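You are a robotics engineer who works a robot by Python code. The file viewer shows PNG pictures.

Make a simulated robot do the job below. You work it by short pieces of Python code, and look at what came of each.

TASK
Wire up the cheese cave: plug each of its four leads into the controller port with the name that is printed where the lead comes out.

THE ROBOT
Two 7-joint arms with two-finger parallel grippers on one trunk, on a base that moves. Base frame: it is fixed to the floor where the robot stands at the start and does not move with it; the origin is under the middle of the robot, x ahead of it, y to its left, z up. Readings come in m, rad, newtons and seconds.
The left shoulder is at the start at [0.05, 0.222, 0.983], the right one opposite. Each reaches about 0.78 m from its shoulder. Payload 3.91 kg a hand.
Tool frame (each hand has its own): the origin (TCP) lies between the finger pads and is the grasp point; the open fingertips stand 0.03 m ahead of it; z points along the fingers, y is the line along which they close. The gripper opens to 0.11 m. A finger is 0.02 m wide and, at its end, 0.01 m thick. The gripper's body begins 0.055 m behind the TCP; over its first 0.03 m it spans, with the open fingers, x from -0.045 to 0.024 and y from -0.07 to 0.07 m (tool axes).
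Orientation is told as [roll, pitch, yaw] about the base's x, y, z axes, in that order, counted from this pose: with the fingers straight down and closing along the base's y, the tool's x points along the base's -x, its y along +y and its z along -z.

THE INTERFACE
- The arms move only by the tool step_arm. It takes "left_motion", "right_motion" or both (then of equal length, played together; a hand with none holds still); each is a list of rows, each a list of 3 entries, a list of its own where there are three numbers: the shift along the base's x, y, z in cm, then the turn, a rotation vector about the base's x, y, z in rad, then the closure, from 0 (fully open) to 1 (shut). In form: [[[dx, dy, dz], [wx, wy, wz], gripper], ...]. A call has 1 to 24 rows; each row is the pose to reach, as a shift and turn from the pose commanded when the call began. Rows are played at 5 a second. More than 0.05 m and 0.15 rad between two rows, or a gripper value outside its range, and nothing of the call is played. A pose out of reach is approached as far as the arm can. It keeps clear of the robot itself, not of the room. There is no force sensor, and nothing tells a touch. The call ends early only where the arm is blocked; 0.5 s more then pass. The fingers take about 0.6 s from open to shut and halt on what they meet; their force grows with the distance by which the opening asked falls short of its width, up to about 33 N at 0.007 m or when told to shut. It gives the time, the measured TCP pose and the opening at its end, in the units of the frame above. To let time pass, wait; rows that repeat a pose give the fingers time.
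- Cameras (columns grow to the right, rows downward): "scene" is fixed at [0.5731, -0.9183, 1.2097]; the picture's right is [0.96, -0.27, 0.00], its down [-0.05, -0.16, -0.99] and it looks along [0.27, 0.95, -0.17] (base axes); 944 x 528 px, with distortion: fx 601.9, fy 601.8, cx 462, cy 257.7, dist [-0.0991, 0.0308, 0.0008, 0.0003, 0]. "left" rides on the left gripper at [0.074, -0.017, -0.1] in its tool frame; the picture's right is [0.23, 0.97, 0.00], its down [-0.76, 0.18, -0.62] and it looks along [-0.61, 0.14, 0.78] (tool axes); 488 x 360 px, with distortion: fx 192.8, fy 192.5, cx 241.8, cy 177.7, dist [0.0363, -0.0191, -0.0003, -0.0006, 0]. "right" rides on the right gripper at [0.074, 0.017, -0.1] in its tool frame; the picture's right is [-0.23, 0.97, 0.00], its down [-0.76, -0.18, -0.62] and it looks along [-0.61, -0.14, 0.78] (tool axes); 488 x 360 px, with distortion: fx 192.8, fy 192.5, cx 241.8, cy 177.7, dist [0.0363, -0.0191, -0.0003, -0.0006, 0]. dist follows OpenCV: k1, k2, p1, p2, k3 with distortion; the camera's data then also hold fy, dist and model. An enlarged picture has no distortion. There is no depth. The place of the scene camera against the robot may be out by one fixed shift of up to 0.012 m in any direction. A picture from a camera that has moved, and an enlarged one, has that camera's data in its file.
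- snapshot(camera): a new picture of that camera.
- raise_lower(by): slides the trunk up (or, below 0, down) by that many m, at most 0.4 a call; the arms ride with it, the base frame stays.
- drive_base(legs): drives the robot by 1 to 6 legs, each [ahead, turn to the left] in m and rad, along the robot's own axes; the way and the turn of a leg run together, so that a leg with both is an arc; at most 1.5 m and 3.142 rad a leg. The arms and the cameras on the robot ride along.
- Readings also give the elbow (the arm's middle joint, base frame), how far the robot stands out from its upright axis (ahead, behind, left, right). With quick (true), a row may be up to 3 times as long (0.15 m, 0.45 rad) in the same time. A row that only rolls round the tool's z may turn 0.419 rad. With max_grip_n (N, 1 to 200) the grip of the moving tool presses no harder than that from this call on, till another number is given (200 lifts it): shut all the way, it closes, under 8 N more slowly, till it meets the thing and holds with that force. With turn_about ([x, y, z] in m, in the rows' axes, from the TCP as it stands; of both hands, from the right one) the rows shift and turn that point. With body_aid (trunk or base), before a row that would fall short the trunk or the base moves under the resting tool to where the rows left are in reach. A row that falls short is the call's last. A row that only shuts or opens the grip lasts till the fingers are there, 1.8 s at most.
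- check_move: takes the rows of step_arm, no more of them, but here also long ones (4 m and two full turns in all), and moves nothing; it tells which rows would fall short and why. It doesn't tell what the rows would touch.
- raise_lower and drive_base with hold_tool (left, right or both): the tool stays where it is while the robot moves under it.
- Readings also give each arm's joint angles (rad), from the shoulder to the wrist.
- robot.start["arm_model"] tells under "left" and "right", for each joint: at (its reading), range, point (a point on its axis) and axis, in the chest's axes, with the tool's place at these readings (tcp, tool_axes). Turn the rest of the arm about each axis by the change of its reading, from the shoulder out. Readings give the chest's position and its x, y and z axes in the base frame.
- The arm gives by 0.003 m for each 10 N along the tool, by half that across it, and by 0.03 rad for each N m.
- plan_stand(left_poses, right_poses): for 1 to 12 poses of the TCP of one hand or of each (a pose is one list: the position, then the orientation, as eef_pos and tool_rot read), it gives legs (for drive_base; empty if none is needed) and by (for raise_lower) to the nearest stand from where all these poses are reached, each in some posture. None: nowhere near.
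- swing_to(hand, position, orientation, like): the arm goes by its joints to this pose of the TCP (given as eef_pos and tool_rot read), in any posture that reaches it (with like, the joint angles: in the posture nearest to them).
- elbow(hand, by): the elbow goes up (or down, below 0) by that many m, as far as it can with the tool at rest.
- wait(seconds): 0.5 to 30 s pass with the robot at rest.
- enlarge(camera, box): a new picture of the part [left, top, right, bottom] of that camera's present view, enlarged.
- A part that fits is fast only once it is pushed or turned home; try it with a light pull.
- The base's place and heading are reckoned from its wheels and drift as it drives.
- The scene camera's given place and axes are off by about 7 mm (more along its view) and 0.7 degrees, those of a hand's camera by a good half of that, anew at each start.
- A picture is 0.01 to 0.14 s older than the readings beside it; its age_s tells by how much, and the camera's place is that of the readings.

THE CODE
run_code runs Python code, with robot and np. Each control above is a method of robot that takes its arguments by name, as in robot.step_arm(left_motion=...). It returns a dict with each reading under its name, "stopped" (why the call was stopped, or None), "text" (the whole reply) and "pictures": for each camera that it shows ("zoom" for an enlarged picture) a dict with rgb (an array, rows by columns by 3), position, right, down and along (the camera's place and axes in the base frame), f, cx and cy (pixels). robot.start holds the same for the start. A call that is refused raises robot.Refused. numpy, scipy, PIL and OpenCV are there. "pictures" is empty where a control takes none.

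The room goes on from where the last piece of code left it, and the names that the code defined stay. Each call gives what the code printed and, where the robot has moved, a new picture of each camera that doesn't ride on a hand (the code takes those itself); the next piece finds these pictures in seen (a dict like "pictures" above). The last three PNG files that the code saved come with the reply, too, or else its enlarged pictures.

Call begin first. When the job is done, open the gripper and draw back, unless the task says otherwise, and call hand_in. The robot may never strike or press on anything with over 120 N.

Request:
begin()

```text
The code runs in /workdir/runs/start0.
t: 0.0
left_eef_pos: [0.382, 0.1298, 1.0677]
left_tool_rot: [0.0, -0.001, 0.002]
left_grip_width: 0.1098
left_joint angles: [2.129, 0.555, -1.386, 1.581, -1.044, 2.011, -1.948]
left_elbow: [0.2693, 0.3612, 1.1237]
right_eef_pos: [0.3665, -0.1703, 1.1199]
right_tool_rot: [0.002, 0.001, -0.003]
right_grip_width: 0.1101
right_joint angles: [2.435, 0.613, -1.662, 1.487, -0.86, 2.011, -2.133]
right_elbow: [0.2167, -0.3751, 1.1761]
trunk travel left (down, up): [-0.225, 0.257]
robot x, y, heading: [-0.0007, -0.0002, -0.003]
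stands out: [0.427, 0.293, 0.429, 0.442]
chest position: [0.0002, -0.0006, 0.9834]
chest axes: [[1.0, 0.0, 0.0], [0.0, 1.0, 0.0], [0.0, 0.0, 1.0]]
at 0 s; pictures: scene
```

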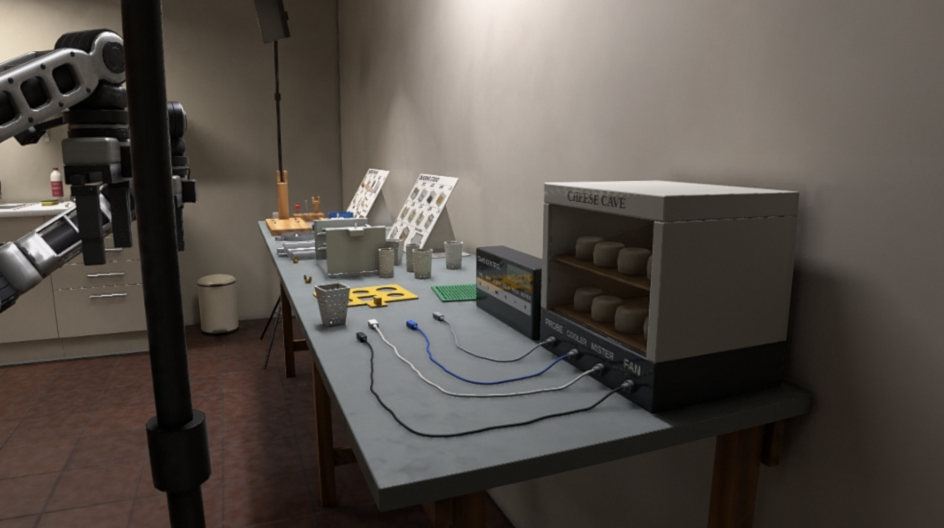

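```python
import numpy as np, cv2
from PIL import Image
print(robot.start.keys())
print(robot.start['arm_model'])
def save(p,name):
    Image.fromarray(np.asarray(p['rgb']).astype(np.uint8)).save(name)
r=robot.enlarge(camera='scene',box=[440,220,680,420]); p=r['pictures']['zoom']; save(p,'z1.png'); print({k:v for k,v in p.items() if k!='rgb'}, p['rgb'].shape)
r=robot.snapshot(camera='left'); p=r['pictures']['left']; save(p,'l.png'); print({k:v for k,v in p.items() if k!='rgb'})
r=robot.snapshot(camera='right'); p=r['pictures']['right']; save(p,'r.png'); print({k:v for k,v in p.items() if k!='rgb'})
print(r.keys())
```

```text
dict_keys(['stopped', 'text', 't', 'left_eef_pos', 'left_tool_rot', 'left_grip_width', 'left_joint angles', 'left_elbow', 'right_eef_pos', 'right_tool_rot', 'right_grip_width', 'right_joint angles', 'right_elbow', 'trunk travel left (down, up)', 'robot x, y, heading', 'stands out', 'chest position', 'chest axes', 'pictures', 'arm_model'])
{'left': {'at': [2.13, 0.55432, -1.38614, 1.58074, -1.04353, 2.00992, -1.94796], 'range': [[-1.15192, 2.96706], [-0.40143, 2.56563], [-2.56563, 2.56563], [0.03491, 2.51327], [-2.86234, 2.86234], [-2.00713, 2.00713], [-3.00197, 3.00197]], 'point': [[0.05, 0.1578, 0.0], [0.05, 0.2222, 0.0], [0.1143, 0.2692, 0.0403], [0.2713, 0.3622, 0.1429], [0.3166, 0.295, 0.1912], [0.382, 0.1303, 0.2745], [0.382, 0.1303, 0.2195]], 'axis': [[0.0, -1.0, 0.0], [-0.5306, 0.0, 0.8476], [-0.7207, -0.5264, -0.4511], [0.6035, -0.1561, -0.782], [-0.3341, 0.841, -0.4256], [0.9294, 0.3692, 0.0], [-0.0002, 0.0005, 1.0]], 'slides': [False, False, False, False, False, False, False], 'tcp': [0.382, 0.1302, 0.0845], 'tool_axes': [[-1.0, -0.001, -0.0002], [-0.001, 1.0, -0.0005], [0.0002, -0.0005, -1.0]]}, 'right': {'at': [2.43473, 0.61226, -1.6619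, 1.48772, -0.8608, 2.00992, -2.13314], 'range': [[-1.15192, 2.96706], [-0.40143, 2.56563], [-2.56563, 2.56563], [0.03491, 2.51327], [-2.86234, 2.86234], [-2.00713, 2.00713], [-3.00197, 3.00197]], 'point': [[0.05, -0.1578, 0.0], [0.05, -0.2222, 0.0], [0.0975, -0.2735, 0.0556], [0.217, -0.377, 0.1927], [0.2714, -0.3193, 0.2438], [0.3661, -0.1696, 0.3273], [0.3661, -0.1695, 0.2723]], 'axis': [[0.0, -1.0, 0.0], [0.7604, 0.0, -0.6494], [0.5315, -0.5747, 0.6223], [-0.7233, 0.0745, 0.6865], [0.4835, 0.7644, 0.4265], [-0.8453, 0.5342, 0.0008], [0.0, 0.0016, -1.0]], 'slides': [False, False, False, False, False, False, False], 'tcp': [0.3661, -0.1693, 0.1373], 'tool_axes': [[-1.0, 0.0012, 0.0], [0.0012, 1.0, 0.0016], [0.0, 0.0016, -1.0]]}}
{'position': array([ 0.5731, -0.9183,  1.2097]), 'right': array([ 0.9622, -0.2722,  0.    ]), 'down': array([-0.0466, -0.1649, -0.9852]), 'along': array([ 0.2682,  0.948 , -0.1713]), 'f': 1545.7, 'cx': 215.1, 'cy': 98.3, 'age_s': 0.025} (523, 944, 3)
{'position': array([0.3085, 0.1131, 1.1685]), 'right': array([-0.2285,  0.9735, -0.0015]), 'down': array([0.7601, 0.1794, 0.6245]), 'along': array([ 0.6083,  0.1416, -0.781 ]), 'f': 192.8, 'cx': 241.8, 'cy': 177.7, 'fy': 192.5, 'dist': array([ 0.0363, -0.0191, -0.0003, -0.0006,  0.    ]), 'model': 'radial', 'age_s': 0.037}
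{'position': array([ 0.2926, -0.153 ,  1.2205]), 'right': array([0.2276, 0.9738, 0.0019]), 'down': array([ 0.7622, -0.1793,  0.622 ]), 'along': array([ 0.6062, -0.1401, -0.783 ]), 'f': 192.8, 'cx': 241.8, 'cy': 177.7, 'fy': 192.5, 'dist': array([ 0.0363, -0.0191, -0.0003, -0.0006,  0.    ]), 'model': 'radial', 'age_s': 0.028}
dict_keys(['stopped', 'text', 'taken', 'pictures'])
at 0 s; pictures: z1.png, l.png, r.png
```

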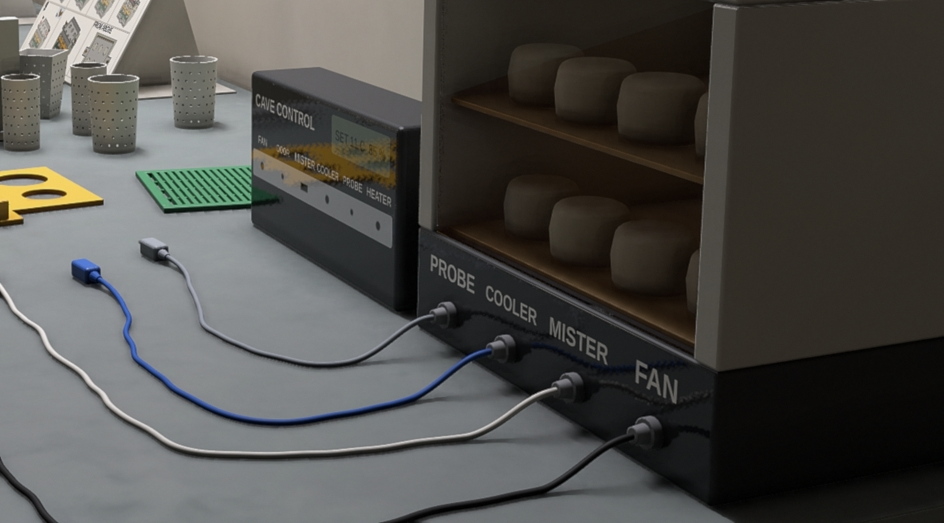

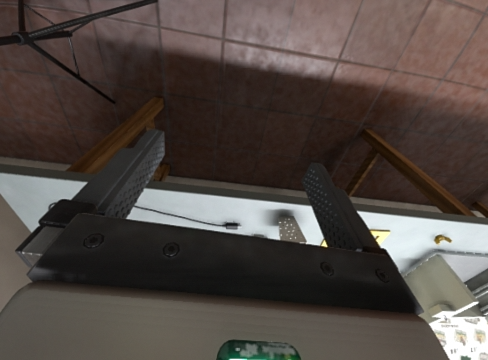

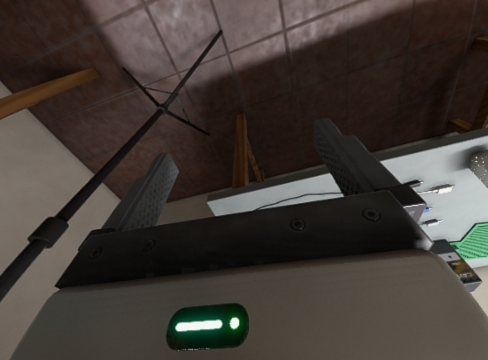

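```python
from scipy.spatial.transform import Rotation as Rot
def camR(p): return np.array([p['right'],p['down'],p['along']],float)
def KD(p):
    K=np.array([[p['f'],0,p['cx']],[0,p.get('fy',p['f']),p['cy']],[0,0,1.]])
    D=np.array(p.get('dist',np.zeros(5)),float)
    return K,D
def ray(p,u,v):
    K,D=KD(p)
    n=cv2.undistortPointsIter(np.array([[[u,v]]],float),K,D,None,None,(3,100,1e-9))[0,0]
    d=camR(p).T@np.array([n[0],n[1],1.]); return np.array(p['position'],float),d/np.linalg.norm(d)
def proj(p,X):
    K,D=KD(p); X=np.atleast_2d(np.array(X,float))
    c=(X-np.array(p['position']))@camR(p).T
    return cv2.projectPoints(c,np.zeros(3),np.zeros(3),K,D)[0][:,0,:]
def onplane(p,u,v,val,ax=2):
    o,d=ray(p,u,v); return o+d*(val-o[ax])/d[ax]
def tri(obs):
    A=np.zeros((3,3));b=np.zeros(3);rs=[]
    for p,u,v in obs:
        o,d=ray(p,u,v);M=np.eye(3)-np.outer(d,d);A+=M;b+=M@o;rs.append((o,M))
    X=np.linalg.solve(A,b)
    return X,[round(float(np.linalg.norm(M@(X-o))),4) for o,M in rs]
def zoom(cam,box,name=None):
    p=robot.enlarge(camera=cam,box=[int(b) for b in box])['pictures']['zoom']
    if name: save(p,name)
    return p
def snap(cam,name=None):
    p=robot.snapshot(camera=cam)['pictures'][cam]
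    if name: save(p,name)
    return p
S0=robot.start['pictures']['scene']
L0=snap('left');R0=snap('right')
Zc=zoom('scene',[465,235,565,345],'z1.png')
Zp=zoom('scene',[330,290,470,370],'z2.png')
Zl=zoom('left',[180,190,340,260],'z3.png')
print(Zc['rgb'].shape,Zp['rgb'].shape,Zl['rgb'].shape)
```

```text
(523, 944, 3) (523, 944, 3) (360, 488, 3)
at 0 s; pictures: z1.png, z2.png, z3.png
```

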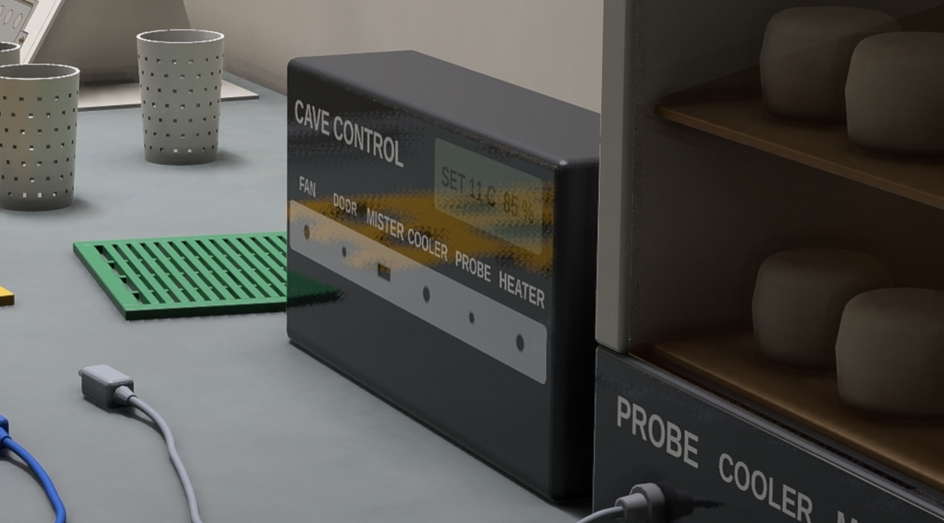

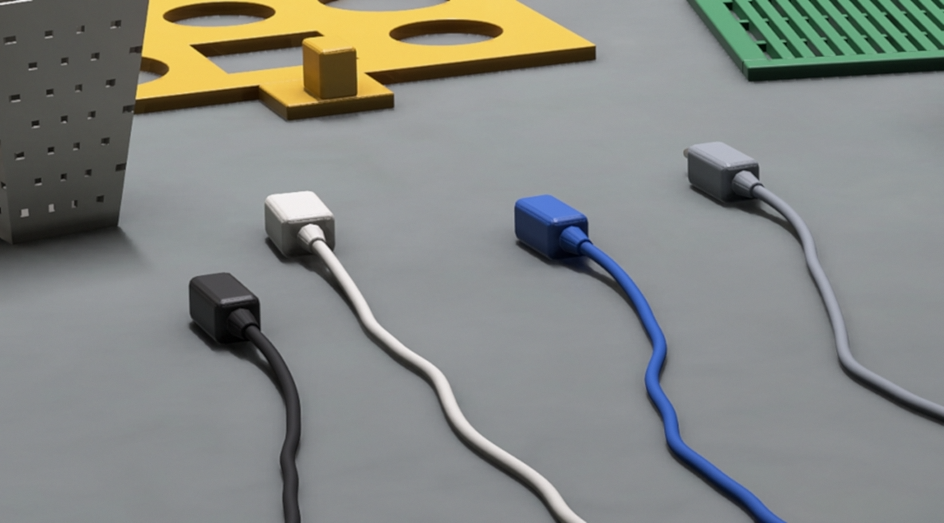

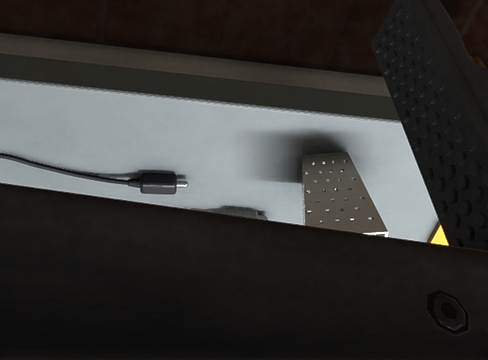

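```python
X,e=tri([(Zp,225,303),(Zl,159,182)]);print(X,e)
h=X[2]-0.007
for n,uv in dict(black=(225,303),white=(300,218),blue=(551,222),grey=(723,168)).items(): print(n,onplane(Zp,*uv,X[2]))
for n,uv in dict(cornerNear=(379,490),cornerWall=(812,393),edgeFar=(258,222),caveFR=(654,413),caveBR=(785,384),cup=(333,325),ctrlL=(476,306),ctrlR=(535,341), caveFL=(541,341)).items(): print(n,onplane(S0,*uv,h))
for n,uv in dict(ctrlL=(288,341),ctrlR=(556,503)).items(): print(n,onplane(Zc,*uv,h))
```

```text
[0.68818657 0.17732053 0.87215677] [0.002, 0.002]
black [0.68653234 0.17196951 0.87215677]
white [0.71886793 0.25386912 0.87215677]
blue [0.79291222 0.2283249  0.87215677]
grey [0.8587405  0.27471197 0.87215677]
cornerNear [ 0.64421718 -0.3488239   0.86515677]
cornerWall [ 1.29322722 -0.27695841  0.86515677]
edgeFar [0.39149056 2.31410981 0.86515677]
caveFR [ 1.02860746 -0.26314944  0.86515677]
caveBR [ 1.28195349 -0.23533474  0.86515677]
cup [0.64094548 0.28873245 0.86515677]
ctrlL [0.96778119 0.35913848 0.86515677]
ctrlR [0.9967353  0.0793399  0.86515677]
caveFL [1.00748365 0.07618034 0.86515677]
ctrlL [0.96619098 0.35105485 0.86515677]
ctrlR [0.99298404 0.0810145  0.86515677]
at 0 s; pictures: none, as the robot has not moved
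```

```python
print('stand hub R',[onplane(R0,163,108,z).round(3) for z in (0.1,0.2,0.3)])
print('hub tri',tri([(R0,163,108),(L0,24,39)]))
print('collar',tri([(R0,49,231),(S0,178,452)]))
for uv in [(222,32),(209,134),(124,68)]: print('foot',onplane(R0,*uv,0).round(3))
print('legs',onplane(R0,241,114,0).round(3),onplane(L0,160,100,0).round(3),onplane(L0,366,131,0).round(3))
for uv in [(0,171),(200,190),(300,199),(487,217)]: print('edge',onplane(L0,*uv,h).round(3))
for uv in [(208,200),(300,178),(487,130)]: print('edge',onplane(R0,*uv,h).round(3))
r=robot.check_move(left_motion=[[[30,5,-10],[0,0,1.57],0]]);print(r['text'])
```

```text
stand hub R [array([ 0.561, -0.676,  0.1  ]), array([ 0.537, -0.629,  0.2  ]), array([ 0.513, -0.583,  0.3  ])]
hub tri (array([ 0.4837585 , -0.50760802,  0.46154388]), [0.0093, 0.0093])
collar (array([ 0.48874426, -0.5283638 ,  1.01891348]), [0.0024, 0.0024])
foot [ 0.307 -0.255  0.   ]
foot [ 0.814 -0.503  0.   ]
foot [ 0.338 -0.826 -0.   ]
legs [ 0.73  -0.258  0.   ] [ 0.763 -0.271  0.   ] [0.661 1.014 0.   ]
edge [ 0.637 -0.292  0.865]
edge [0.598 0.09  0.865]
edge [0.574 0.307 0.865]
edge [0.528 0.765 0.865]
edge [ 0.62  -0.318  0.865]
edge [ 0.6   -0.084  0.865]
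edge [0.562 0.279 0.865]
left hand would fall short: row 1 (row 1: joint 4 at its end (1 is at the shoulder); short by 0.089 m and 0.419 rad; no clear posture reaches the last pose from here; it does with the base 0.1 m ahead and 0.0 to the left and the trunk moved by 0.15; with body_aid the robot looks for a place from which the rows are in reach)
at 0 s; pictures: scene
```

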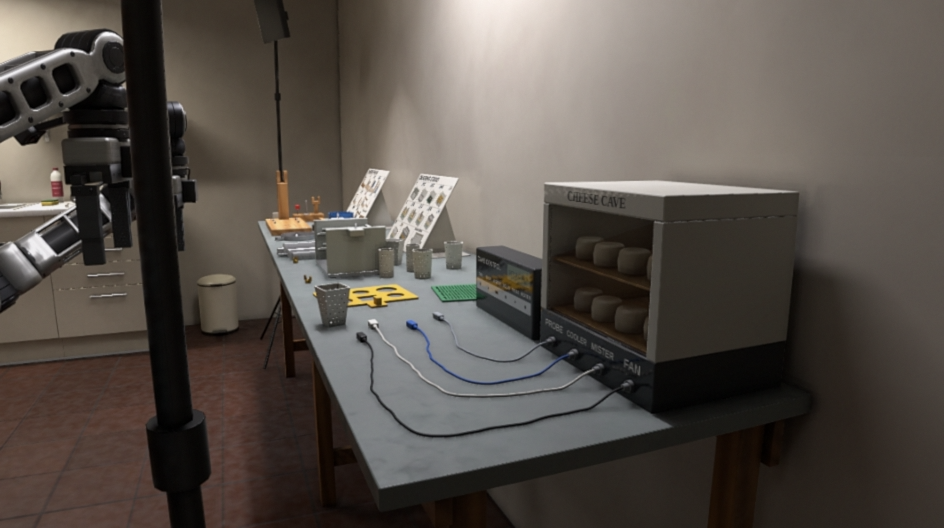

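```python
R_DOWN=np.diag([-1.,1,-1])
def toolR(rpy): return Rot.from_euler('xyz',rpy).as_matrix()@R_DOWN
def rpy_of(R): return Rot.from_matrix(R@R_DOWN.T).as_euler('xyz')
ST=dict(robot.start)
def upd(r):
    global ST
    ST=dict(ST); ST.update({k:v for k,v in r.items() if k!='pictures'})
    if r.get('stopped'): print('STOPPED',r['stopped'])
    return r
def pose(hand): return np.array(ST[hand+'_eef_pos'],float),toolR(ST[hand+'_tool_rot'])
def show():
    for k in ['t','left_eef_pos','left_tool_rot','left_grip_width','left_joint angles','right_eef_pos','right_tool_rot','right_grip_width','right_joint angles','robot x, y, heading','trunk travel left (down, up)','stands out']: print(k,ST[k])
r=upd(robot.raise_lower(by=0.15))
rows=[[[0,0,0],[0,0,1.4*(i+1)/10],0] for i in range(10)]
print(robot.check_move(left_motion=rows)['text'])
r=upd(robot.step_arm(left_motion=rows)); print(r['text'])
L1=snap('left','l.png')
```

```text
every row is in reach
t: 4.8
left_eef_pos: [0.382, 0.1309, 1.2182]
left_tool_rot: [-0.002, -0.003, 1.403]
left_grip_width: 0.1098
left_joint angles: [2.459, 0.541, -1.848, 1.583, -0.822, 1.778, -0.726]
left_elbow: [0.22, 0.3568, 1.3339]
right_eef_pos: [0.3661, -0.1685, 1.2709]
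right_tool_rot: [0.002, 0.001, -0.003]
right_grip_width: 0.1101
right_joint angles: [2.435, 0.613, -1.662, 1.487, -0.86, 2.011, -2.133]
right_elbow: [0.2164, -0.3768, 1.3262]
left joints allow a turn about the tool's z of: [2.443, -4.189]
trunk travel left (down, up): [-0.375, 0.107]
robot x, y, heading: [-0.0007, -0.0002, -0.003]
stands out: [0.453, 0.293, 0.428, 0.442]
chest position: [-0.0008, 0.0001, 1.1334]
chest axes: [[1.0, 0.0, 0.0], [0.0, 1.0, 0.0], [0.0, 0.0, 1.0]]
at 5 s; pictures: scene, l.png
```

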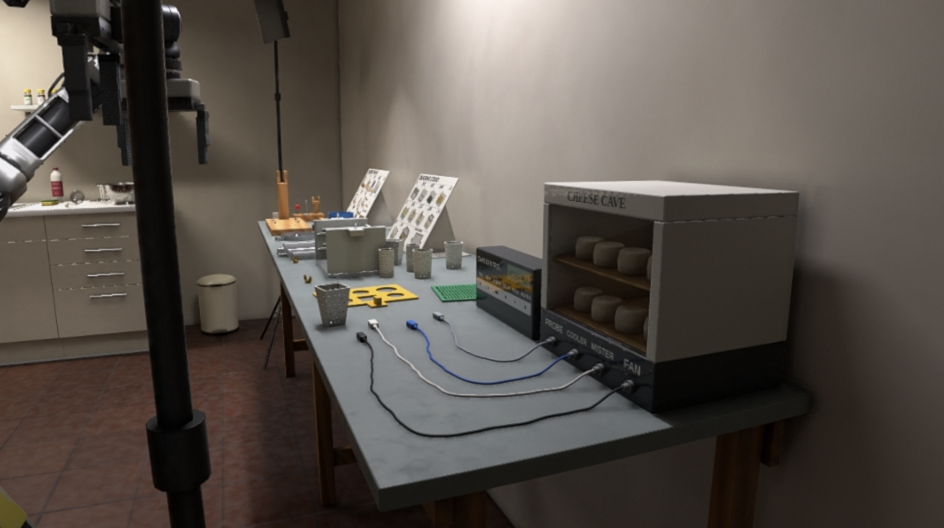

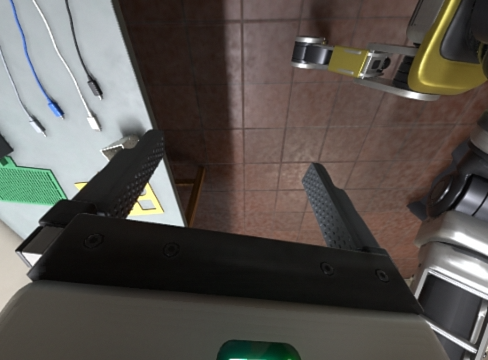

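```python
for z in (0.0,0.07,0.15): print(z,onplane(L1,293,52,z).round(3),onplane(L1,295,38,z).round(3),onplane(L1,295,67,z).round(3))
print(tri([(L1,94,87),(Zp,225,303),(Zl,159,182)]))
for uv,uz in [((92,120),(300,218)),((53,106),(551,222)),((37,126),(723,168))]: print(tri([(L1,*uv),(Zp,*uz)]))
TH=0.096
def tilted(yaw,tilt): return rpy_of(Rot.from_euler('z',yaw).as_matrix()@Rot.from_euler('y',-tilt).as_matrix()@R_DOWN)
poses=[]
for p,yw in [((0.688,0.175),1.6),((0.72,0.254),1.6),((0.793,0.228),1.7),((0.859,0.275),1.7)]:
    poses.append([p[0],p[1],0.895]+list(tilted(yw,0.26)))
for p in [(0.95,0.33),(0.97,0.13)]:
    poses.append([p[0],p[1],0.945]+list(tilted(TH,0.26)))
poses=[[float(x) for x in p] for p in poses]
print(robot.plan_stand(right_poses=poses)['text'])
print(robot.plan_stand(left_poses=poses)['text'])
```

```text
0.0 [0.091 0.171 0.   ] [0.095 0.107 0.   ] [0.062 0.243 0.   ]
0.07 [0.106 0.165 0.07 ] [0.11  0.104 0.07 ] [0.079 0.233 0.07 ]
0.15 [0.124 0.157 0.15 ] [0.128 0.101 0.15 ] [0.099 0.222 0.15 ]
(array([0.68985787, 0.17969731, 0.87234846]), [0.0036, 0.0036, 0.002])
(array([0.72181823, 0.25507713, 0.87423341]), [0.0037, 0.0037])
(array([0.79497742, 0.22741822, 0.87470715]), [0.0032, 0.0032])
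(array([0.8616636 , 0.27977389, 0.87271664]), [0.0026, 0.0026])
legs: [[0.0, 0.785], [0.5303, 0.0], [0.0, -0.524]]
by: 0.0
legs: [[0.0, 0.166], [0.4562, 0.0], [0.0, -0.166]]
by: 0.0
at 5 s; pictures: scene
```

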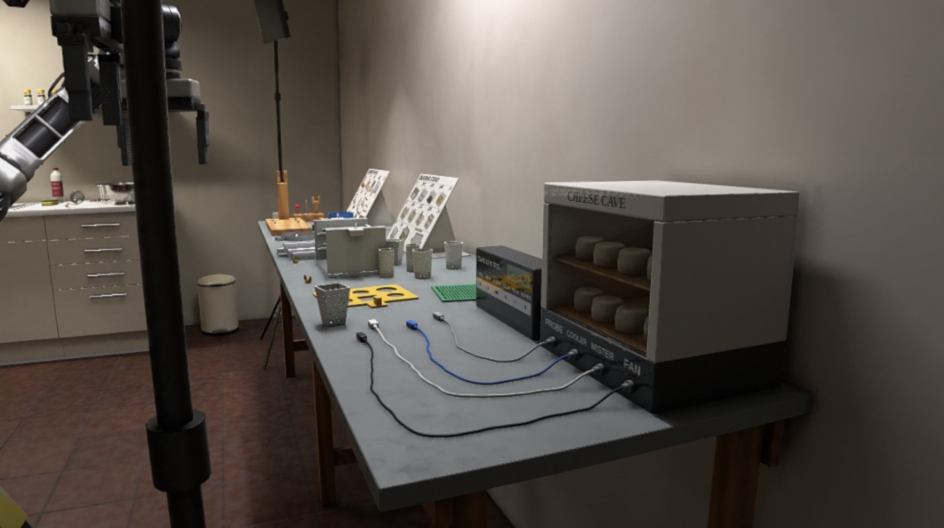

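```python
from scipy.optimize import least_squares
AM=robot.start['arm_model']
def fk(hand,q,full=False):
    m=AM[hand]; R=np.eye(3); t=np.zeros(3); pts=[]
    for i in range(7):
        a=np.array(m['axis'][i]);a=a/np.linalg.norm(a);p=np.array(m['point'][i])
        pts.append(R@p+t)
        Ri=Rot.from_rotvec(a*(q[i]-m['at'][i])).as_matrix()
        t=R@(p-Ri@p)+t; R=R@Ri
    P=R@np.array(m['tcp'])+t; RR=R@np.array(m['tool_axes']).T
    return (P,RR,pts) if full else (P,RR)
def ik(hand,P,R,q0,margin=0.1):
    rg=np.array(AM[hand]['range']); lo=rg[:,0]+margin; hi=rg[:,1]-margin
    q0=np.clip(q0,lo+1e-3,hi-1e-3)
    def f(q):
        p,r=fk(hand,q); return np.r_[(p-P)*10,Rot.from_matrix(r@R.T).as_rotvec()*2,0.01*(q-q0)]
    s=least_squares(f,q0,bounds=(lo,hi),max_nfev=40)
    p,r=fk(hand,s.x); return s.x,np.linalg.norm(p-P),np.linalg.norm(Rot.from_matrix(r@R.T).as_rotvec())
def inchest(P,R,bx,by,bh,cz):
    Rz=Rot.from_euler('z',bh).as_matrix(); return Rz.T@(np.array(P)-[bx,by,cz]),Rz.T@R
print(fk('left',ST['left_joint angles']))
import time
t0=time.time()
for (bx,by,bh) in [(0.28,0.4,0.096),(0.33,0.4,0.096),(0.3,0.35,0.3),(0.33,0.3,0.3)]:
  for cz in (1.1,1.2):
    out=[];q=np.array(ST['right_joint angles'])
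    for ps in poses:
        P,R=inchest(ps[:3],toolR(ps[3:]),bx,by,bh,cz)
        q,e,a=ik('right',P,R,q); out.append((round(e,3),round(a,2)))
    print(bx,by,bh,cz,out,q.round(2))
print(time.time()-t0)
```

```text
(array([0.38163217, 0.13037879, 0.08413399]), array([[-1.67037137e-01, -9.85951232e-01,  1.99411098e-04],
       [-9.85947560e-01,  1.67036992e-01,  2.65744577e-03],
       [-2.65392027e-03,  2.47482972e-04, -9.99996594e-01]]))
0.28 0.4 0.096 1.1 [(np.float64(0.057), np.float64(0.44)), (np.float64(0.04), np.float64(0.37)), (np.float64(0.055), np.float64(0.55)), (np.float64(0.051), np.float64(0.59)), (np.float64(0.0), np.float64(0.0)), (np.float64(0.008), np.float64(0.05))] [ 1.65  0.56 -1.67  0.75 -1.57  1.3  -2.9 ]
0.28 0.4 0.096 1.2 [(np.float64(0.044), np.float64(0.37)), (np.float64(0.029), np.float64(0.29)), (np.float64(0.042), np.float64(0.48)), (np.float64(0.042), np.float64(0.52)), (np.float64(0.0), np.float64(0.0)), (np.float64(0.008), np.float64(0.05))] [ 1.49  0.53 -1.71  0.71 -1.57  1.11 -2.9 ]
0.33 0.4 0.096 1.1 [(np.float64(0.057), np.float64(0.39)), (np.float64(0.035), np.float64(0.29)), (np.float64(0.053), np.float64(0.48)), (np.float64(0.048), np.float64(0.52)), (np.float64(0.0), np.float64(0.0)), (np.float64(0.0), np.float64(0.0))] [ 1.92  0.66 -2.16  1.07 -1.23  1.14 -2.83]
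0.33 0.4 0.096 1.2 [(np.float64(0.043), np.float64(0.32)), (np.float64(0.025), np.float64(0.22)), (np.float64(0.04), np.float64(0.41)), (np.float64(0.038), np.float64(0.45)), (np.float64(0.0), np.float64(0.0)), (np.float64(0.0), np.float64(0.0))] [ 1.68  0.67 -2.08  1.04 -1.35  0.99 -2.8 ]
0.3 0.35 0.3 1.1 [(np.float64(0.05), np.float64(0.34)), (np.float64(0.029), np.float64(0.25)), (np.float64(0.05), np.float64(0.44)), (np.float64(0.047), np.float64(0.49)), (np.float64(0.0), np.float64(0.0)), (np.float64(0.0), np.float64(0.0))] [ 2.    0.85 -2.24  1.18 -1.29  1.14 -2.71]
0.3 0.35 0.3 1.2 [(np.float64(0.036), np.float64(0.26)), (np.float64(0.02), np.float64(0.18)), (np.float64(0.038), np.float64(0.37)), (np.float64(0.036), np.float64(0.42)), (np.float64(0.0), np.float64(0.0)), (np.float64(0.0), np.float64(0.0))] [ 1.74  0.85 -2.16  1.15 -1.39  0.97 -2.67]
0.33 0.3 0.3 1.1 [(np.float64(0.037), np.float64(0.22)), (np.float64(0.016), np.float64(0.14)), (np.float64(0.037), np.float64(0.34)), (np.float64(0.038), np.float64(0.41)), (np.float64(0.0), np.float64(0.0)), (np.float64(0.0), np.float64(0.0))] [ 2.11  0.79 -2.36  1.37 -1.27  1.08 -2.52]
0.33 0.3 0.3 1.2 [(np.float64(0.018), np.float64(0.13)), (np.float64(0.007), np.float64(0.07)), (np.float64(0.027), np.float64(0.26)), (np.float64(0.029), np.float64(0.34)), (np.float64(0.0), np.float64(0.0)), (np.float64(0.0), np.float64(0.0))] [ 1.85  0.8  -2.3   1.34 -1.42  0.91 -2.45]
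4.738157033920288
at 5 s; pictures: none, as the robot has not moved
```

```python
np.set_printoptions(precision=4,suppress=True,linewidth=160)
def test(hand,q0,bx,by,bh,cz,verbose=False):
    out=[];q=np.array(q0)
    for ps in poses:
        P,R=inchest(ps[:3],toolR(ps[3:]),bx,by,bh,cz)
        q,e,a=ik(hand,P,R,q); out.append((round(float(e),3),round(float(a),2)))
        if verbose: print('    ',q.round(2), fk(hand,q,True)[2][3].round(2))
    print(hand,bx,by,bh,cz,out)
qr=np.array(ST['right_joint angles']); qrf=qr.copy(); qrf[4]+=np.pi; qrf[5]*=-1; qrf[6]+=np.pi
test('right',qrf,0.32,0.4,0.096,1.15,True)
test('right',qrf,0.32,0.45,0.096,1.15,True)
test('left',ST['left_joint angles'],0.33,0.05,0.096,1.15,True)
test('left',ST['left_joint angles'],0.33,0.15,0.096,1.15,True)
test('left',ST['left_joint angles'],0.33,0.15,0.3,1.15,True)
```

```text
[ 1.82  1.29 -2.12  2.16  1.63 -1.07 -0.71] [ 0.15 -0.5   0.01]
     [ 1.76  0.97 -2.06  2.05  1.65 -1.   -0.51] [ 0.23 -0.46  0.03]
     [ 1.7   0.9  -1.99  1.71  1.83 -1.08 -0.9 ] [ 0.25 -0.44  0.02]
     [ 1.63  0.64 -1.92  1.35  1.92 -1.13 -1.  ] [ 0.3  -0.39  0.01]
     [ 1.77  0.27 -2.08  1.02  1.81 -1.09  0.71] [ 0.34 -0.28  0.05]
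     [ 1.76  0.65 -2.08  0.99  1.85 -1.09  0.29] [ 0.3  -0.39  0.04]
right 0.32 0.4 0.096 1.15 [(0.0, 0.0), (0.0, 0.0), (0.0, 0.0), (0.0, 0.0), (0.0, 0.0), (0.0, 0.0)]
     [ 1.87  1.44 -2.15  2.1   1.67 -1.14 -0.9 ] [ 0.11 -0.51  0.01]
     [ 1.81  1.13 -2.11  2.05  1.68 -1.03 -0.67] [ 0.19 -0.48  0.02]
     [ 1.74  1.01 -2.03  1.69  1.86 -1.1  -1.04] [ 0.22 -0.47  0.02]
     [ 1.66  0.74 -1.97  1.37  1.96 -1.13 -1.11] [ 0.28 -0.41  0.01]
     [ 1.81  0.39 -2.14  1.11  1.84 -1.05  0.66] [ 0.33 -0.32  0.06]
     [ 1.77  0.7  -2.11  0.93  1.91 -1.09  0.15] [ 0.29 -0.4   0.04]
right 0.32 0.45 0.096 1.15 [(0.0, 0.0), (0.0, 0.0), (0.0, 0.0), (0.0, 0.0), (0.0, 0.0), (0.0, 0.0)]
     [ 1.9   0.26 -2.18  1.91 -1.44  1.25 -0.12] [0.33 0.28 0.08]
     [ 1.93  0.46 -2.27  1.88 -1.49  1.23 -0.34] [0.31 0.34 0.08]
     [ 1.83  0.3  -2.19  1.49 -1.37  1.3  -0.45] [0.33 0.29 0.06]
     [ 1.75  0.27 -2.18  1.14 -1.35  1.33 -0.75] [0.34 0.29 0.04]
     [ 1.7   0.4  -1.98  0.89 -1.36  1.14 -2.67] [0.33 0.32 0.03]
     [ 1.6  -0.19 -1.95  0.37 -1.34  1.24 -2.58] [0.34 0.15 0.  ]
left 0.33 0.05 0.096 1.15 [(0.0, 0.0), (0.0, 0.0), (0.0, 0.0), (0.0, 0.0), (0.0, 0.0), (0.0, 0.0)]
     [ 1.9  -0.08 -2.14  1.68 -1.27  1.23 -0.07] [0.33 0.18 0.09]
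     [ 1.93  0.13 -2.23  1.74 -1.32  1.19 -0.22] [0.33 0.25 0.09]
     [ 1.81  0.   -2.19  1.32 -1.24  1.3  -0.38] [0.34 0.21 0.06]
     [ 1.73  0.01 -2.2   1.   -1.23  1.36 -0.66] [0.35 0.21 0.04]
     [ 1.73  0.2  -2.04  0.89 -1.33  1.13 -2.48] [0.34 0.26 0.04]
     [ 1.52 -0.3  -1.57  0.41 -1.78  1.25 -2.4 ] [ 0.33  0.11 -0.01]
left 0.33 0.15 0.096 1.15 [(0.0, 0.0), (0.0, 0.0), (0.0, 0.0), (0.0, 0.0), (0.0, 0.0), (0.02, 0.09)]
     [ 1.89 -0.3  -2.11  1.48 -1.22  1.25 -0.24] [0.32 0.12 0.08]
     [ 1.9  -0.11 -2.19  1.53 -1.26  1.21 -0.38] [0.33 0.17 0.08]
     [ 1.75 -0.28 -2.17  1.02 -1.19  1.36 -0.56] [0.33 0.12 0.04]
     [ 1.44 -0.3  -1.61  0.53 -1.84  1.62 -0.9 ] [ 0.33  0.11 -0.04]
     [ 1.53 -0.3  -1.53  0.17 -1.7   1.28 -2.86] [ 0.33  0.11 -0.01]
     [ 1.5  -0.3  -1.57  0.7  -1.84  1.11 -2.32] [ 0.33  0.11 -0.02]
left 0.33 0.15 0.3 1.15 [(0.0, 0.0), (0.0, 0.0), (0.0, 0.0), (0.001, 0.0), (0.003, 0.01), (0.057, 0.24)]
at 5 s; pictures: none, as the robot has not moved
```

```python
tx,ty=0.12,0.385
a=np.arctan2(ty,tx); d=np.hypot(tx,ty)
r=upd(robot.drive_base(legs=[[0,float(a)],[float(d),0],[0,float(0.096-a)]])); print(r['text'])
L2=snap('left','l.png');R2=snap('right','r.png')
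```

```text
t: 13.6
left_eef_pos: [0.471, 0.565, 1.2182]
left_tool_rot: [-0.003, 0.0, 1.528]
left_grip_width: 0.1098
left_joint angles: [2.456, 0.541, -1.843, 1.581, -0.824, 1.777, -0.728]
left_elbow: [0.2828, 0.7716, 1.3349]
right_eef_pos: [0.4941, 0.2657, 1.2701]
right_tool_rot: [0.001, -0.001, 0.128]
right_grip_width: 0.1101
right_joint angles: [2.433, 0.613, -1.66, 1.487, -0.862, 2.011, -2.133]
right_elbow: [0.3692, 0.0417, 1.3231]
trunk travel left (down, up): [-0.375, 0.108]
robot x, y, heading: [0.106, 0.387, 0.127]
stands out: [0.453, 0.293, 0.427, 0.442]
chest position: [0.1098, 0.3859, 1.133]
chest axes: [[0.9915, 0.1299, 0.0], [-0.1299, 0.9915, 0.0001], [0.0, -0.0001, 1.0]]
at 14 s; pictures: scene, l.png, r.png
```

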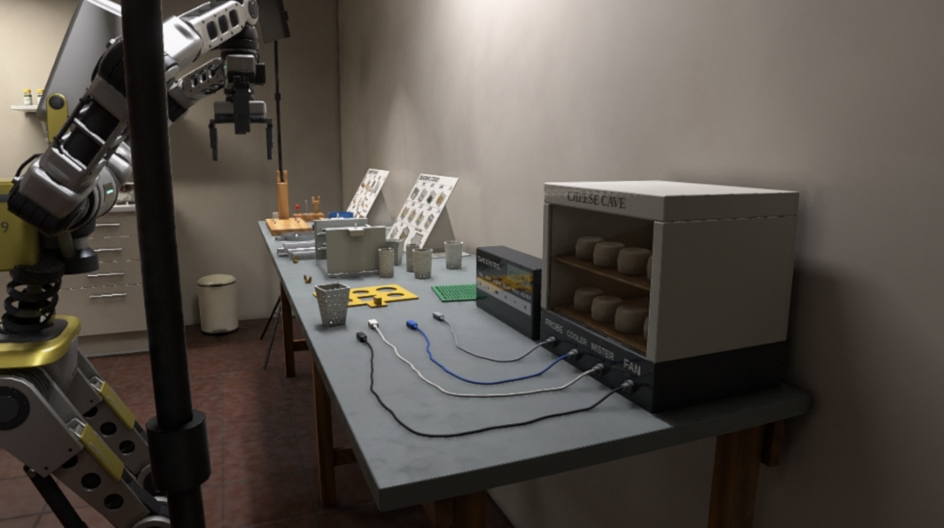

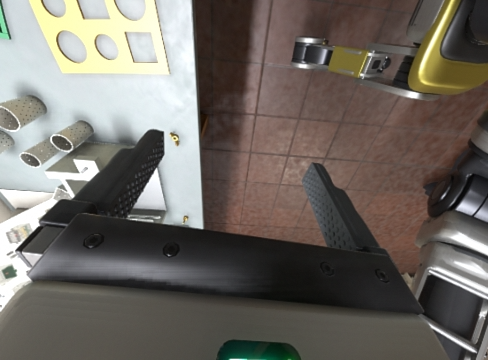

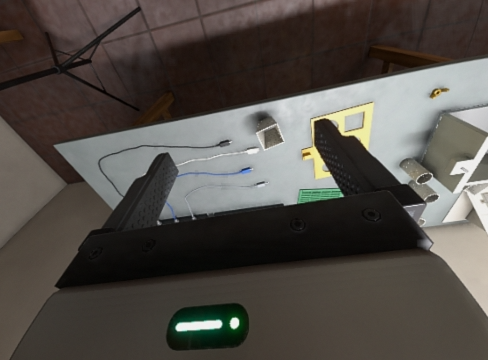

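```python
print('knee',onplane(seen['scene'],172,510,0.27,1),'hip',onplane(seen['scene'],80,325,0.38,1),'chest',onplane(seen['scene'],98,262,0.38,1))
def chest():
    return np.array(ST['chest position']),np.array(ST['chest axes']).T
def tochest(P,R):
    c,A=chest(); return A.T@(np.array(P)-c),A.T@R
Pt=np.array([0.60,0.22,1.17]); Rt=toolR(tilted(0.6,0.5))
q,e,a=ik('right',*tochest(Pt,Rt),[1.8,0.9,-2.0,1.7,1.8,-1.2,0.0]); print(q,e,a)
try:
    r=upd(robot.swing_to(hand='right',position=Pt.tolist(),orientation=rpy_of(Rt).tolist(),like=q.tolist())); print(r['text'])
except robot.Refused as ex: print('refused',ex)
```

```text
knee [0.2988 0.27   0.5056] hip [0.1369 0.38   0.8753] chest [0.1839 0.38   1.0026]
[ 2.2654  0.998  -1.7583  1.809   1.8554 -1.4005  0.3643] 2.403655901954204e-06 1.309578672028973e-05
t: 18.6
left_eef_pos: [0.471, 0.565, 1.2181]
left_tool_rot: [-0.003, 0.0, 1.528]
left_grip_width: 0.1098
left_joint angles: [2.456, 0.541, -1.845, 1.583, -0.826, 1.777, -0.728]
left_elbow: [0.2828, 0.7716, 1.3349]
right_eef_pos: [0.5996, 0.2192, 1.1704]
right_tool_rot: [-0.002, -0.499, 0.6]
right_grip_width: 0.1101
right_joint angles: [2.211, 1.004, -1.691, 1.808, 1.831, -1.429, 0.374]
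right_elbow: [0.358, -0.0464, 1.237]
trunk travel left (down, up): [-0.375, 0.108]
robot x, y, heading: [0.106, 0.387, 0.125]
stands out: [0.514, 0.293, 0.428, 0.528]
chest position: [0.1097, 0.3859, 1.1334]
chest axes: [[0.9916, 0.1296, 0.0001], [-0.1296, 0.9916, 0.0001], [0.0, -0.0001, 1.0]]
at 19 s; pictures: scene
```

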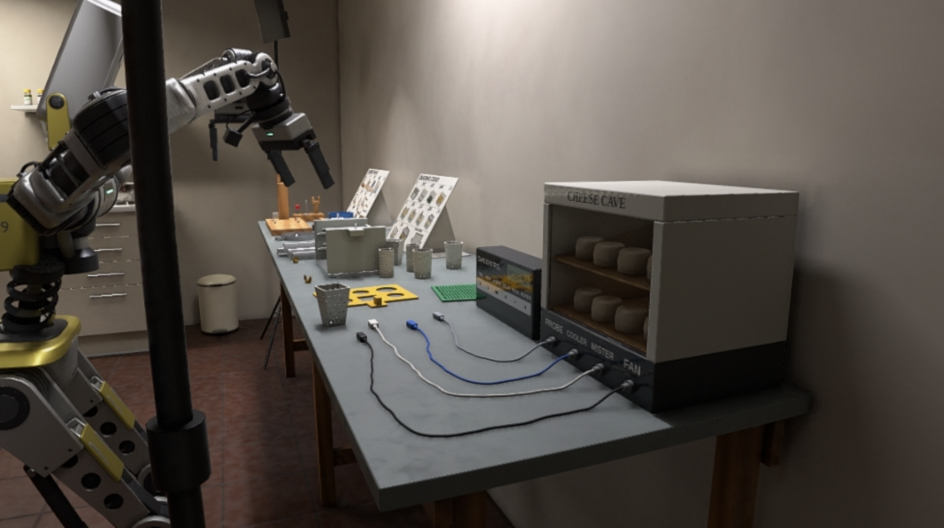

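```python
r=upd(robot.drive_base(legs=[[0.24,0]])); print(r['text'])
L3=snap('left','l.png');R3=snap('right','r.png')
```

```text
t: 21.0
left_eef_pos: [0.7066, 0.5981, 1.2178]
left_tool_rot: [0.0, -0.001, 1.535]
left_grip_width: 0.1098
left_joint angles: [2.456, 0.541, -1.845, 1.583, -0.826, 1.777, -0.728]
left_elbow: [0.5173, 0.8016, 1.3389]
right_eef_pos: [0.8377, 0.253, 1.1694]
right_tool_rot: [-0.003, -0.497, 0.605]
right_grip_width: 0.1101
right_joint angles: [2.211, 1.002, -1.691, 1.808, 1.827, -1.429, 0.37]
right_elbow: [0.5998, -0.0136, 1.237]
trunk travel left (down, up): [-0.375, 0.107]
robot x, y, heading: [0.3432, 0.4159, 0.133]
stands out: [0.515, 0.293, 0.428, 0.527]
chest position: [0.3453, 0.4175, 1.1337]
chest axes: [[0.9909, 0.1344, -0.0002], [-0.1344, 0.9909, 0.0], [0.0002, 0.0, 1.0]]
at 21 s; pictures: scene, l.png, r.png
```

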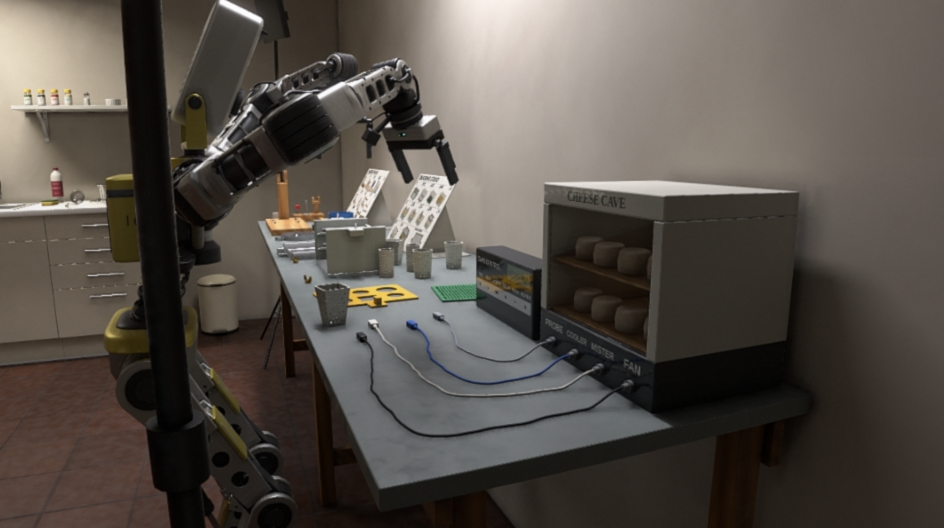

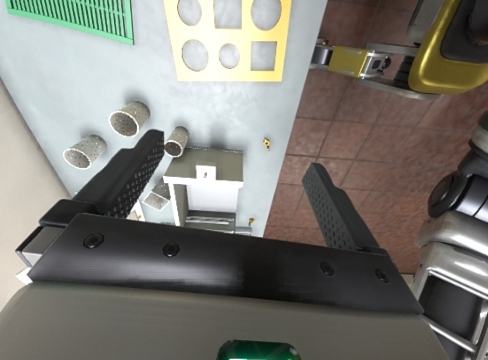

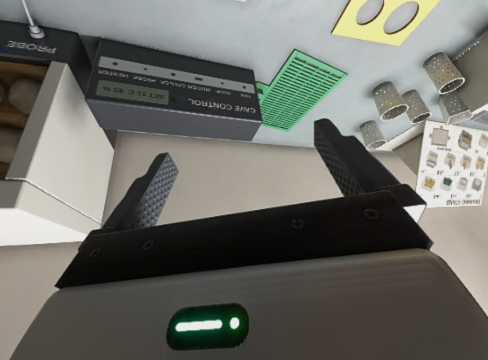

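```python
from scipy.spatial.transform import Slerp
GR={'left':0.0,'right':0.0}
CMD={}
def sync(hand): CMD[hand]=pose(hand)
sync('left');sync('right')
def mkrows(hand,wps,grip,ds,da):
    P0,R0=CMD[hand]; rows=[]; Pa,Ra=P0,R0
    for P,R in wps:
        P=np.array(P,float); rv=Rot.from_matrix(R@Ra.T).as_rotvec()
        n=max(1,int(np.ceil(max(np.linalg.norm(P-Pa)/ds,np.linalg.norm(rv)/da)-1e-6)))
        for i in range(1,n+1):
            rows.append((Pa+(P-Pa)*i/n,Rot.from_rotvec(rv*i/n).as_matrix()@Ra))
        Pa,Ra=P,R
    return rows
def torows(hand,seq,grip):
    P0,R0=CMD[hand]
    return [[((P-P0)*100).tolist(),Rot.from_matrix(R@R0.T).as_rotvec().tolist(),float(grip)] for P,R in seq]
def path(hand,wps,grip=None,ds=0.025,da=0.1,check=True,hold=0,**kw):
    if grip is None: grip=GR[hand]
    seq=mkrows(hand,wps,grip,ds,da); seq+= [seq[-1]]*hold
    r=None
    for i in range(0,len(seq),24):
        part=seq[i:i+24]; rows=torows(hand,part,grip)
        if check:
            c=robot.check_move(**{hand+'_motion':rows})['text']
            if 'every row is in reach' not in c: raise RuntimeError(c)
        r=upd(robot.step_arm(**{hand+'_motion':rows},**kw)); GR[hand]=grip
        if r.get('stopped'):
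            print(r['text']); sync(hand); raise RuntimeError('stopped')
        CMD[hand]=part[-1]
    return r
def move(hand,P,R=None,**kw):
    if R is None: R=CMD[hand][1]
    return path(hand,[(P,R)],**kw)
def err(hand):
    P,R=pose(hand); return (P-CMD[hand][0])*1000, Rot.from_matrix(R@CMD[hand][1].T).as_rotvec()
def TR(yaw,tilt): return toolR(tilted(yaw,tilt))
VIEWS=[]
def view(hand,name=None):
    p=snap(hand,name); p['tool']=pose(hand); p['hand']=hand; VIEWS.append(p); return p
move('right',[0.86,0.22,1.06],TR(0.1,0.5)); print(err('right'),ST['right_joint angles'])
move('right',[0.87,0.22,0.97],TR(0.1,0.5)); print(err('right'),ST['right_joint angles'])
V1=view('right','r.png')
```

```text
(array([ 2.5,  0.7, -0.5]), array([-0.   ,  0.   ,  0.001])) [2.084, 1.056, -1.871, 1.97, 1.452, -1.318, 0.96]
(array([-0.3,  1. , -0.1]), array([ 0.   , -0.   ,  0.002])) [1.918, 1.049, -1.976, 1.984, 1.251, -1.133, 1.054]
at 24 s; pictures: scene, r.png
```

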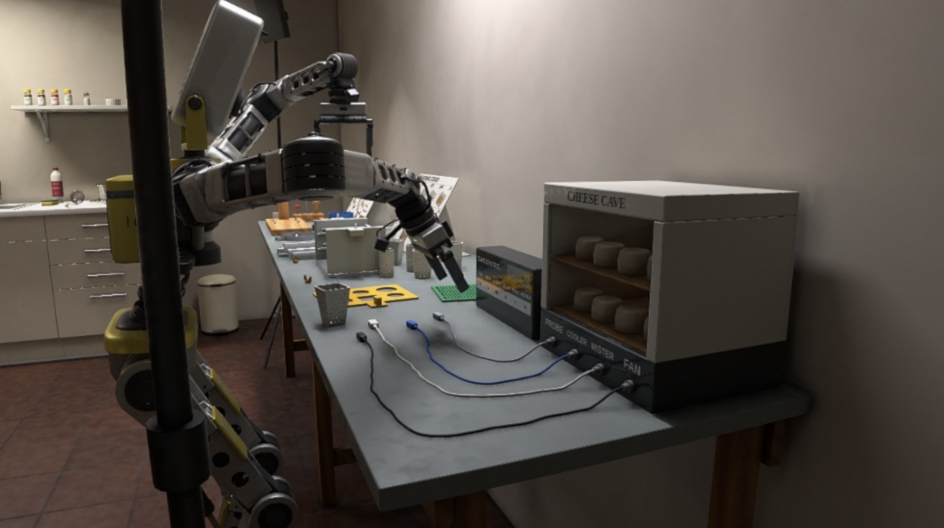

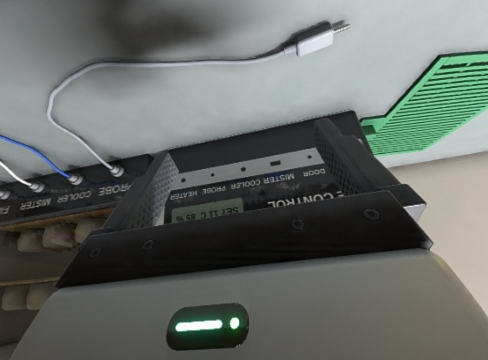

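```python
Za=zoom('right',[170,130,330,215],'z1.png')
Zb=zoom('right',[236,132,318,192],'z2.png')
Zg=zoom('right',[275,5,357,65],'z3.png')
for z in (Za,Zb,Zg): print({k:v for k,v in z.items() if k!='rgb'})
print({k:v for k,v in V1.items() if k!='rgb'})
```

```text
{'position': array([0.756 , 0.2258, 1.0225]), 'right': array([0.0979, 0.9892, 0.1088]), 'down': array([ 0.3867, -0.1385,  0.9117]), 'along': array([ 0.917 , -0.0473, -0.3961]), 'f': 591.4, 'cx': 219.1, 'cy': 195.6, 'age_s': 0.024}
{'position': array([0.756 , 0.2258, 1.0225]), 'right': array([0.0979, 0.9892, 0.1088]), 'down': array([ 0.3867, -0.1385,  0.9117]), 'along': array([ 0.917 , -0.0473, -0.3961]), 'f': 1152.4, 'cx': 34.7, 'cy': 273.4, 'age_s': 0.024}
{'position': array([0.756 , 0.2258, 1.0225]), 'right': array([0.0979, 0.9892, 0.1088]), 'down': array([ 0.3867, -0.1385,  0.9117]), 'along': array([ 0.917 , -0.0473, -0.3961]), 'f': 1164.9, 'cx': -197.8, 'cy': 1029.2, 'age_s': 0.024}
{'position': array([0.756 , 0.2258, 1.0225]), 'right': array([0.0979, 0.9892, 0.1088]), 'down': array([ 0.3867, -0.1385,  0.9117]), 'along': array([ 0.917 , -0.0473, -0.3961]), 'f': 192.8, 'cx': 241.8, 'cy': 177.7, 'fy': 192.5, 'dist': array([ 0.0363, -0.0191, -0.0003, -0.0006,  0.    ]), 'model': 'radial', 'age_s': 0.024, 'tool': (array([0.8697, 0.221 , 0.9699]), array([[-0.873 , -0.1018,  0.4769],
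       [-0.0894,  0.9948,  0.0488],
       [-0.4794,  0.    , -0.8776]])), 'hand': 'right'}
at 24 s; pictures: z1.png, z2.png, z3.png
```

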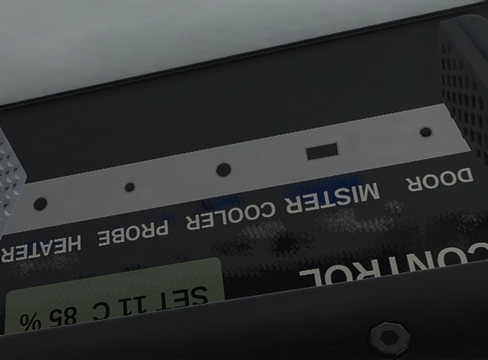

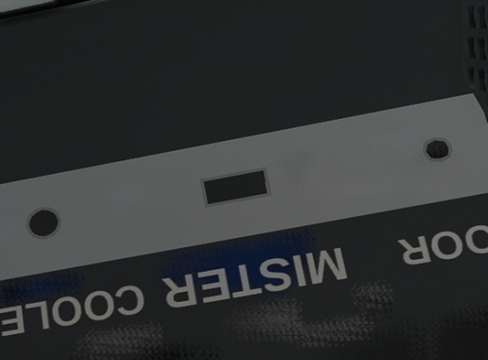

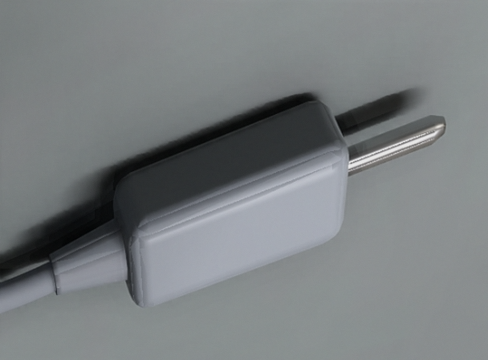

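```python
names=['HEATER','PROBE','COOLER','MISTER','DOOR','FAN']
uvA=[(40,204),(129,187),(223,170),(322,151),(426,132)]
uvR=[(117,66),(146,70),(174,74),(199,78),(222,82)]
PORT={}
for n,a,b in zip(names,uvA,uvR):
    X,e=tri([(Za,*a),(R3,*b)]); PORT[n]=X; print(n,X,e)
PORT['FAN']=PORT['DOOR']+(PORT['DOOR']-PORT['HEATER'])/4
def zoomat(cam,p,X,w=82,name=None):
    u,v=proj(p,X)[0]; H,W=p['rgb'].shape[:2]; hh=w*H/W
    l=np.clip(u-w/2,0,W-w); t=np.clip(v-hh/2,0,H-hh)
    return zoom(cam,[round(l),round(t),round(l+w),round(t+hh)],name)
def blob(z,X,rad=45):
    u,v=proj(z,X)[0]; g=cv2.GaussianBlur(np.asarray(z['rgb']).astype(np.float32).mean(2),(0,0),0.8)
    H,W=g.shape
    if not(10<u<W-10 and 10<v<H-10): return None
    x0,x1,y0,y1=int(max(0,u-rad*1.8)),int(min(W,u+rad*1.8)),int(max(0,v-rad*1.4)),int(min(H,v+rad*1.4))
    s=g[y0:y1,x0:x1]; hi=np.percentile(s,75); lo=np.percentile(s,1)
    m=(s<hi-0.35*(hi-lo)).astype(np.uint8)
    n,lab,st,ce=cv2.connectedComponentsWithStats(m)
    best=None
    for i in range(1,n):
        x,y,w,h,a=st[i]
        if x==0 or y==0 or x+w==s.shape[1] or y+h==s.shape[0] or a<60: continue
        cnt=max(cv2.findContours((lab==i).astype(np.uint8),cv2.RETR_EXTERNAL,cv2.CHAIN_APPROX_NONE)[0],key=len)
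        hull=cv2.convexHull(cnt); M=cv2.moments(hull)
        if a<0.75*M['m00']: continue
        c=np.array([M['m10']/M['m00']+x0,M['m01']/M['m00']+y0]); d=np.hypot(c[0]-u,c[1]-v)
        if d<rad and (best is None or d<best[0]): best=(d,c,a)
    return best
OBS=[]
def portobs(hand,which=names,w=82):
    p=view(hand); tiles=[]
    for n in which:
        u,v=proj(p,PORT[n])[0]
        if not(15<u<473 and 15<v<250): continue
        z=zoomat(hand,p,PORT[n],w); b=blob(z,PORT[n])
        im=np.array(z['rgb']).copy(); u,v=proj(z,PORT[n])[0]
        if b is not None:
            OBS.append(dict(n=n,z=z,uv=b[1],hand=hand,view=len(VIEWS)-1,area=b[2])); u,v=b[1]
            cv2.drawMarker(im,(int(round(u)),int(round(v))),(255,0,0),cv2.MARKER_CROSS,9,1)
        im=cv2.copyMakeBorder(im,100,100,100,100,cv2.BORDER_CONSTANT)
        u=int(np.clip(u,0,487));v=int(np.clip(v,0,359))
        t=im[v+40:v+160,u+20:u+180].copy(); cv2.putText(t,f'{len(VIEWS)-1}{n}',(2,12),0,0.4,(255,255,0)); tiles.append(t)
    while len(tiles)<6: tiles.append(np.zeros((120,160,3),np.uint8))
    return np.hstack(tiles)
T=[portobs('right')]
move('right',[0.90,0.27,0.95],TR(0.1,0.5),hold=2); T.append(portobs('right'))
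move('right',[0.90,0.18,0.95],TR(0.1,0.3),hold=2); T.append(portobs('right'))
Image.fromarray(np.vstack(T)).save('t.png'); save(VIEWS[-1],'r.png')
```

```text
HEATER [1.0031 0.1312 0.908 ] [0.0018, 0.0018]
PROBE [0.9965 0.1742 0.9085] [0.0009, 0.0009]
COOLER [0.9879 0.2178 0.9107] [0.001, 0.001]
MISTER [0.9821 0.2601 0.9111] [0.0005, 0.0005]
DOOR [0.9766 0.302  0.9119] [0.0001, 0.0001]
at 26 s; pictures: scene, t.png, r.png
```

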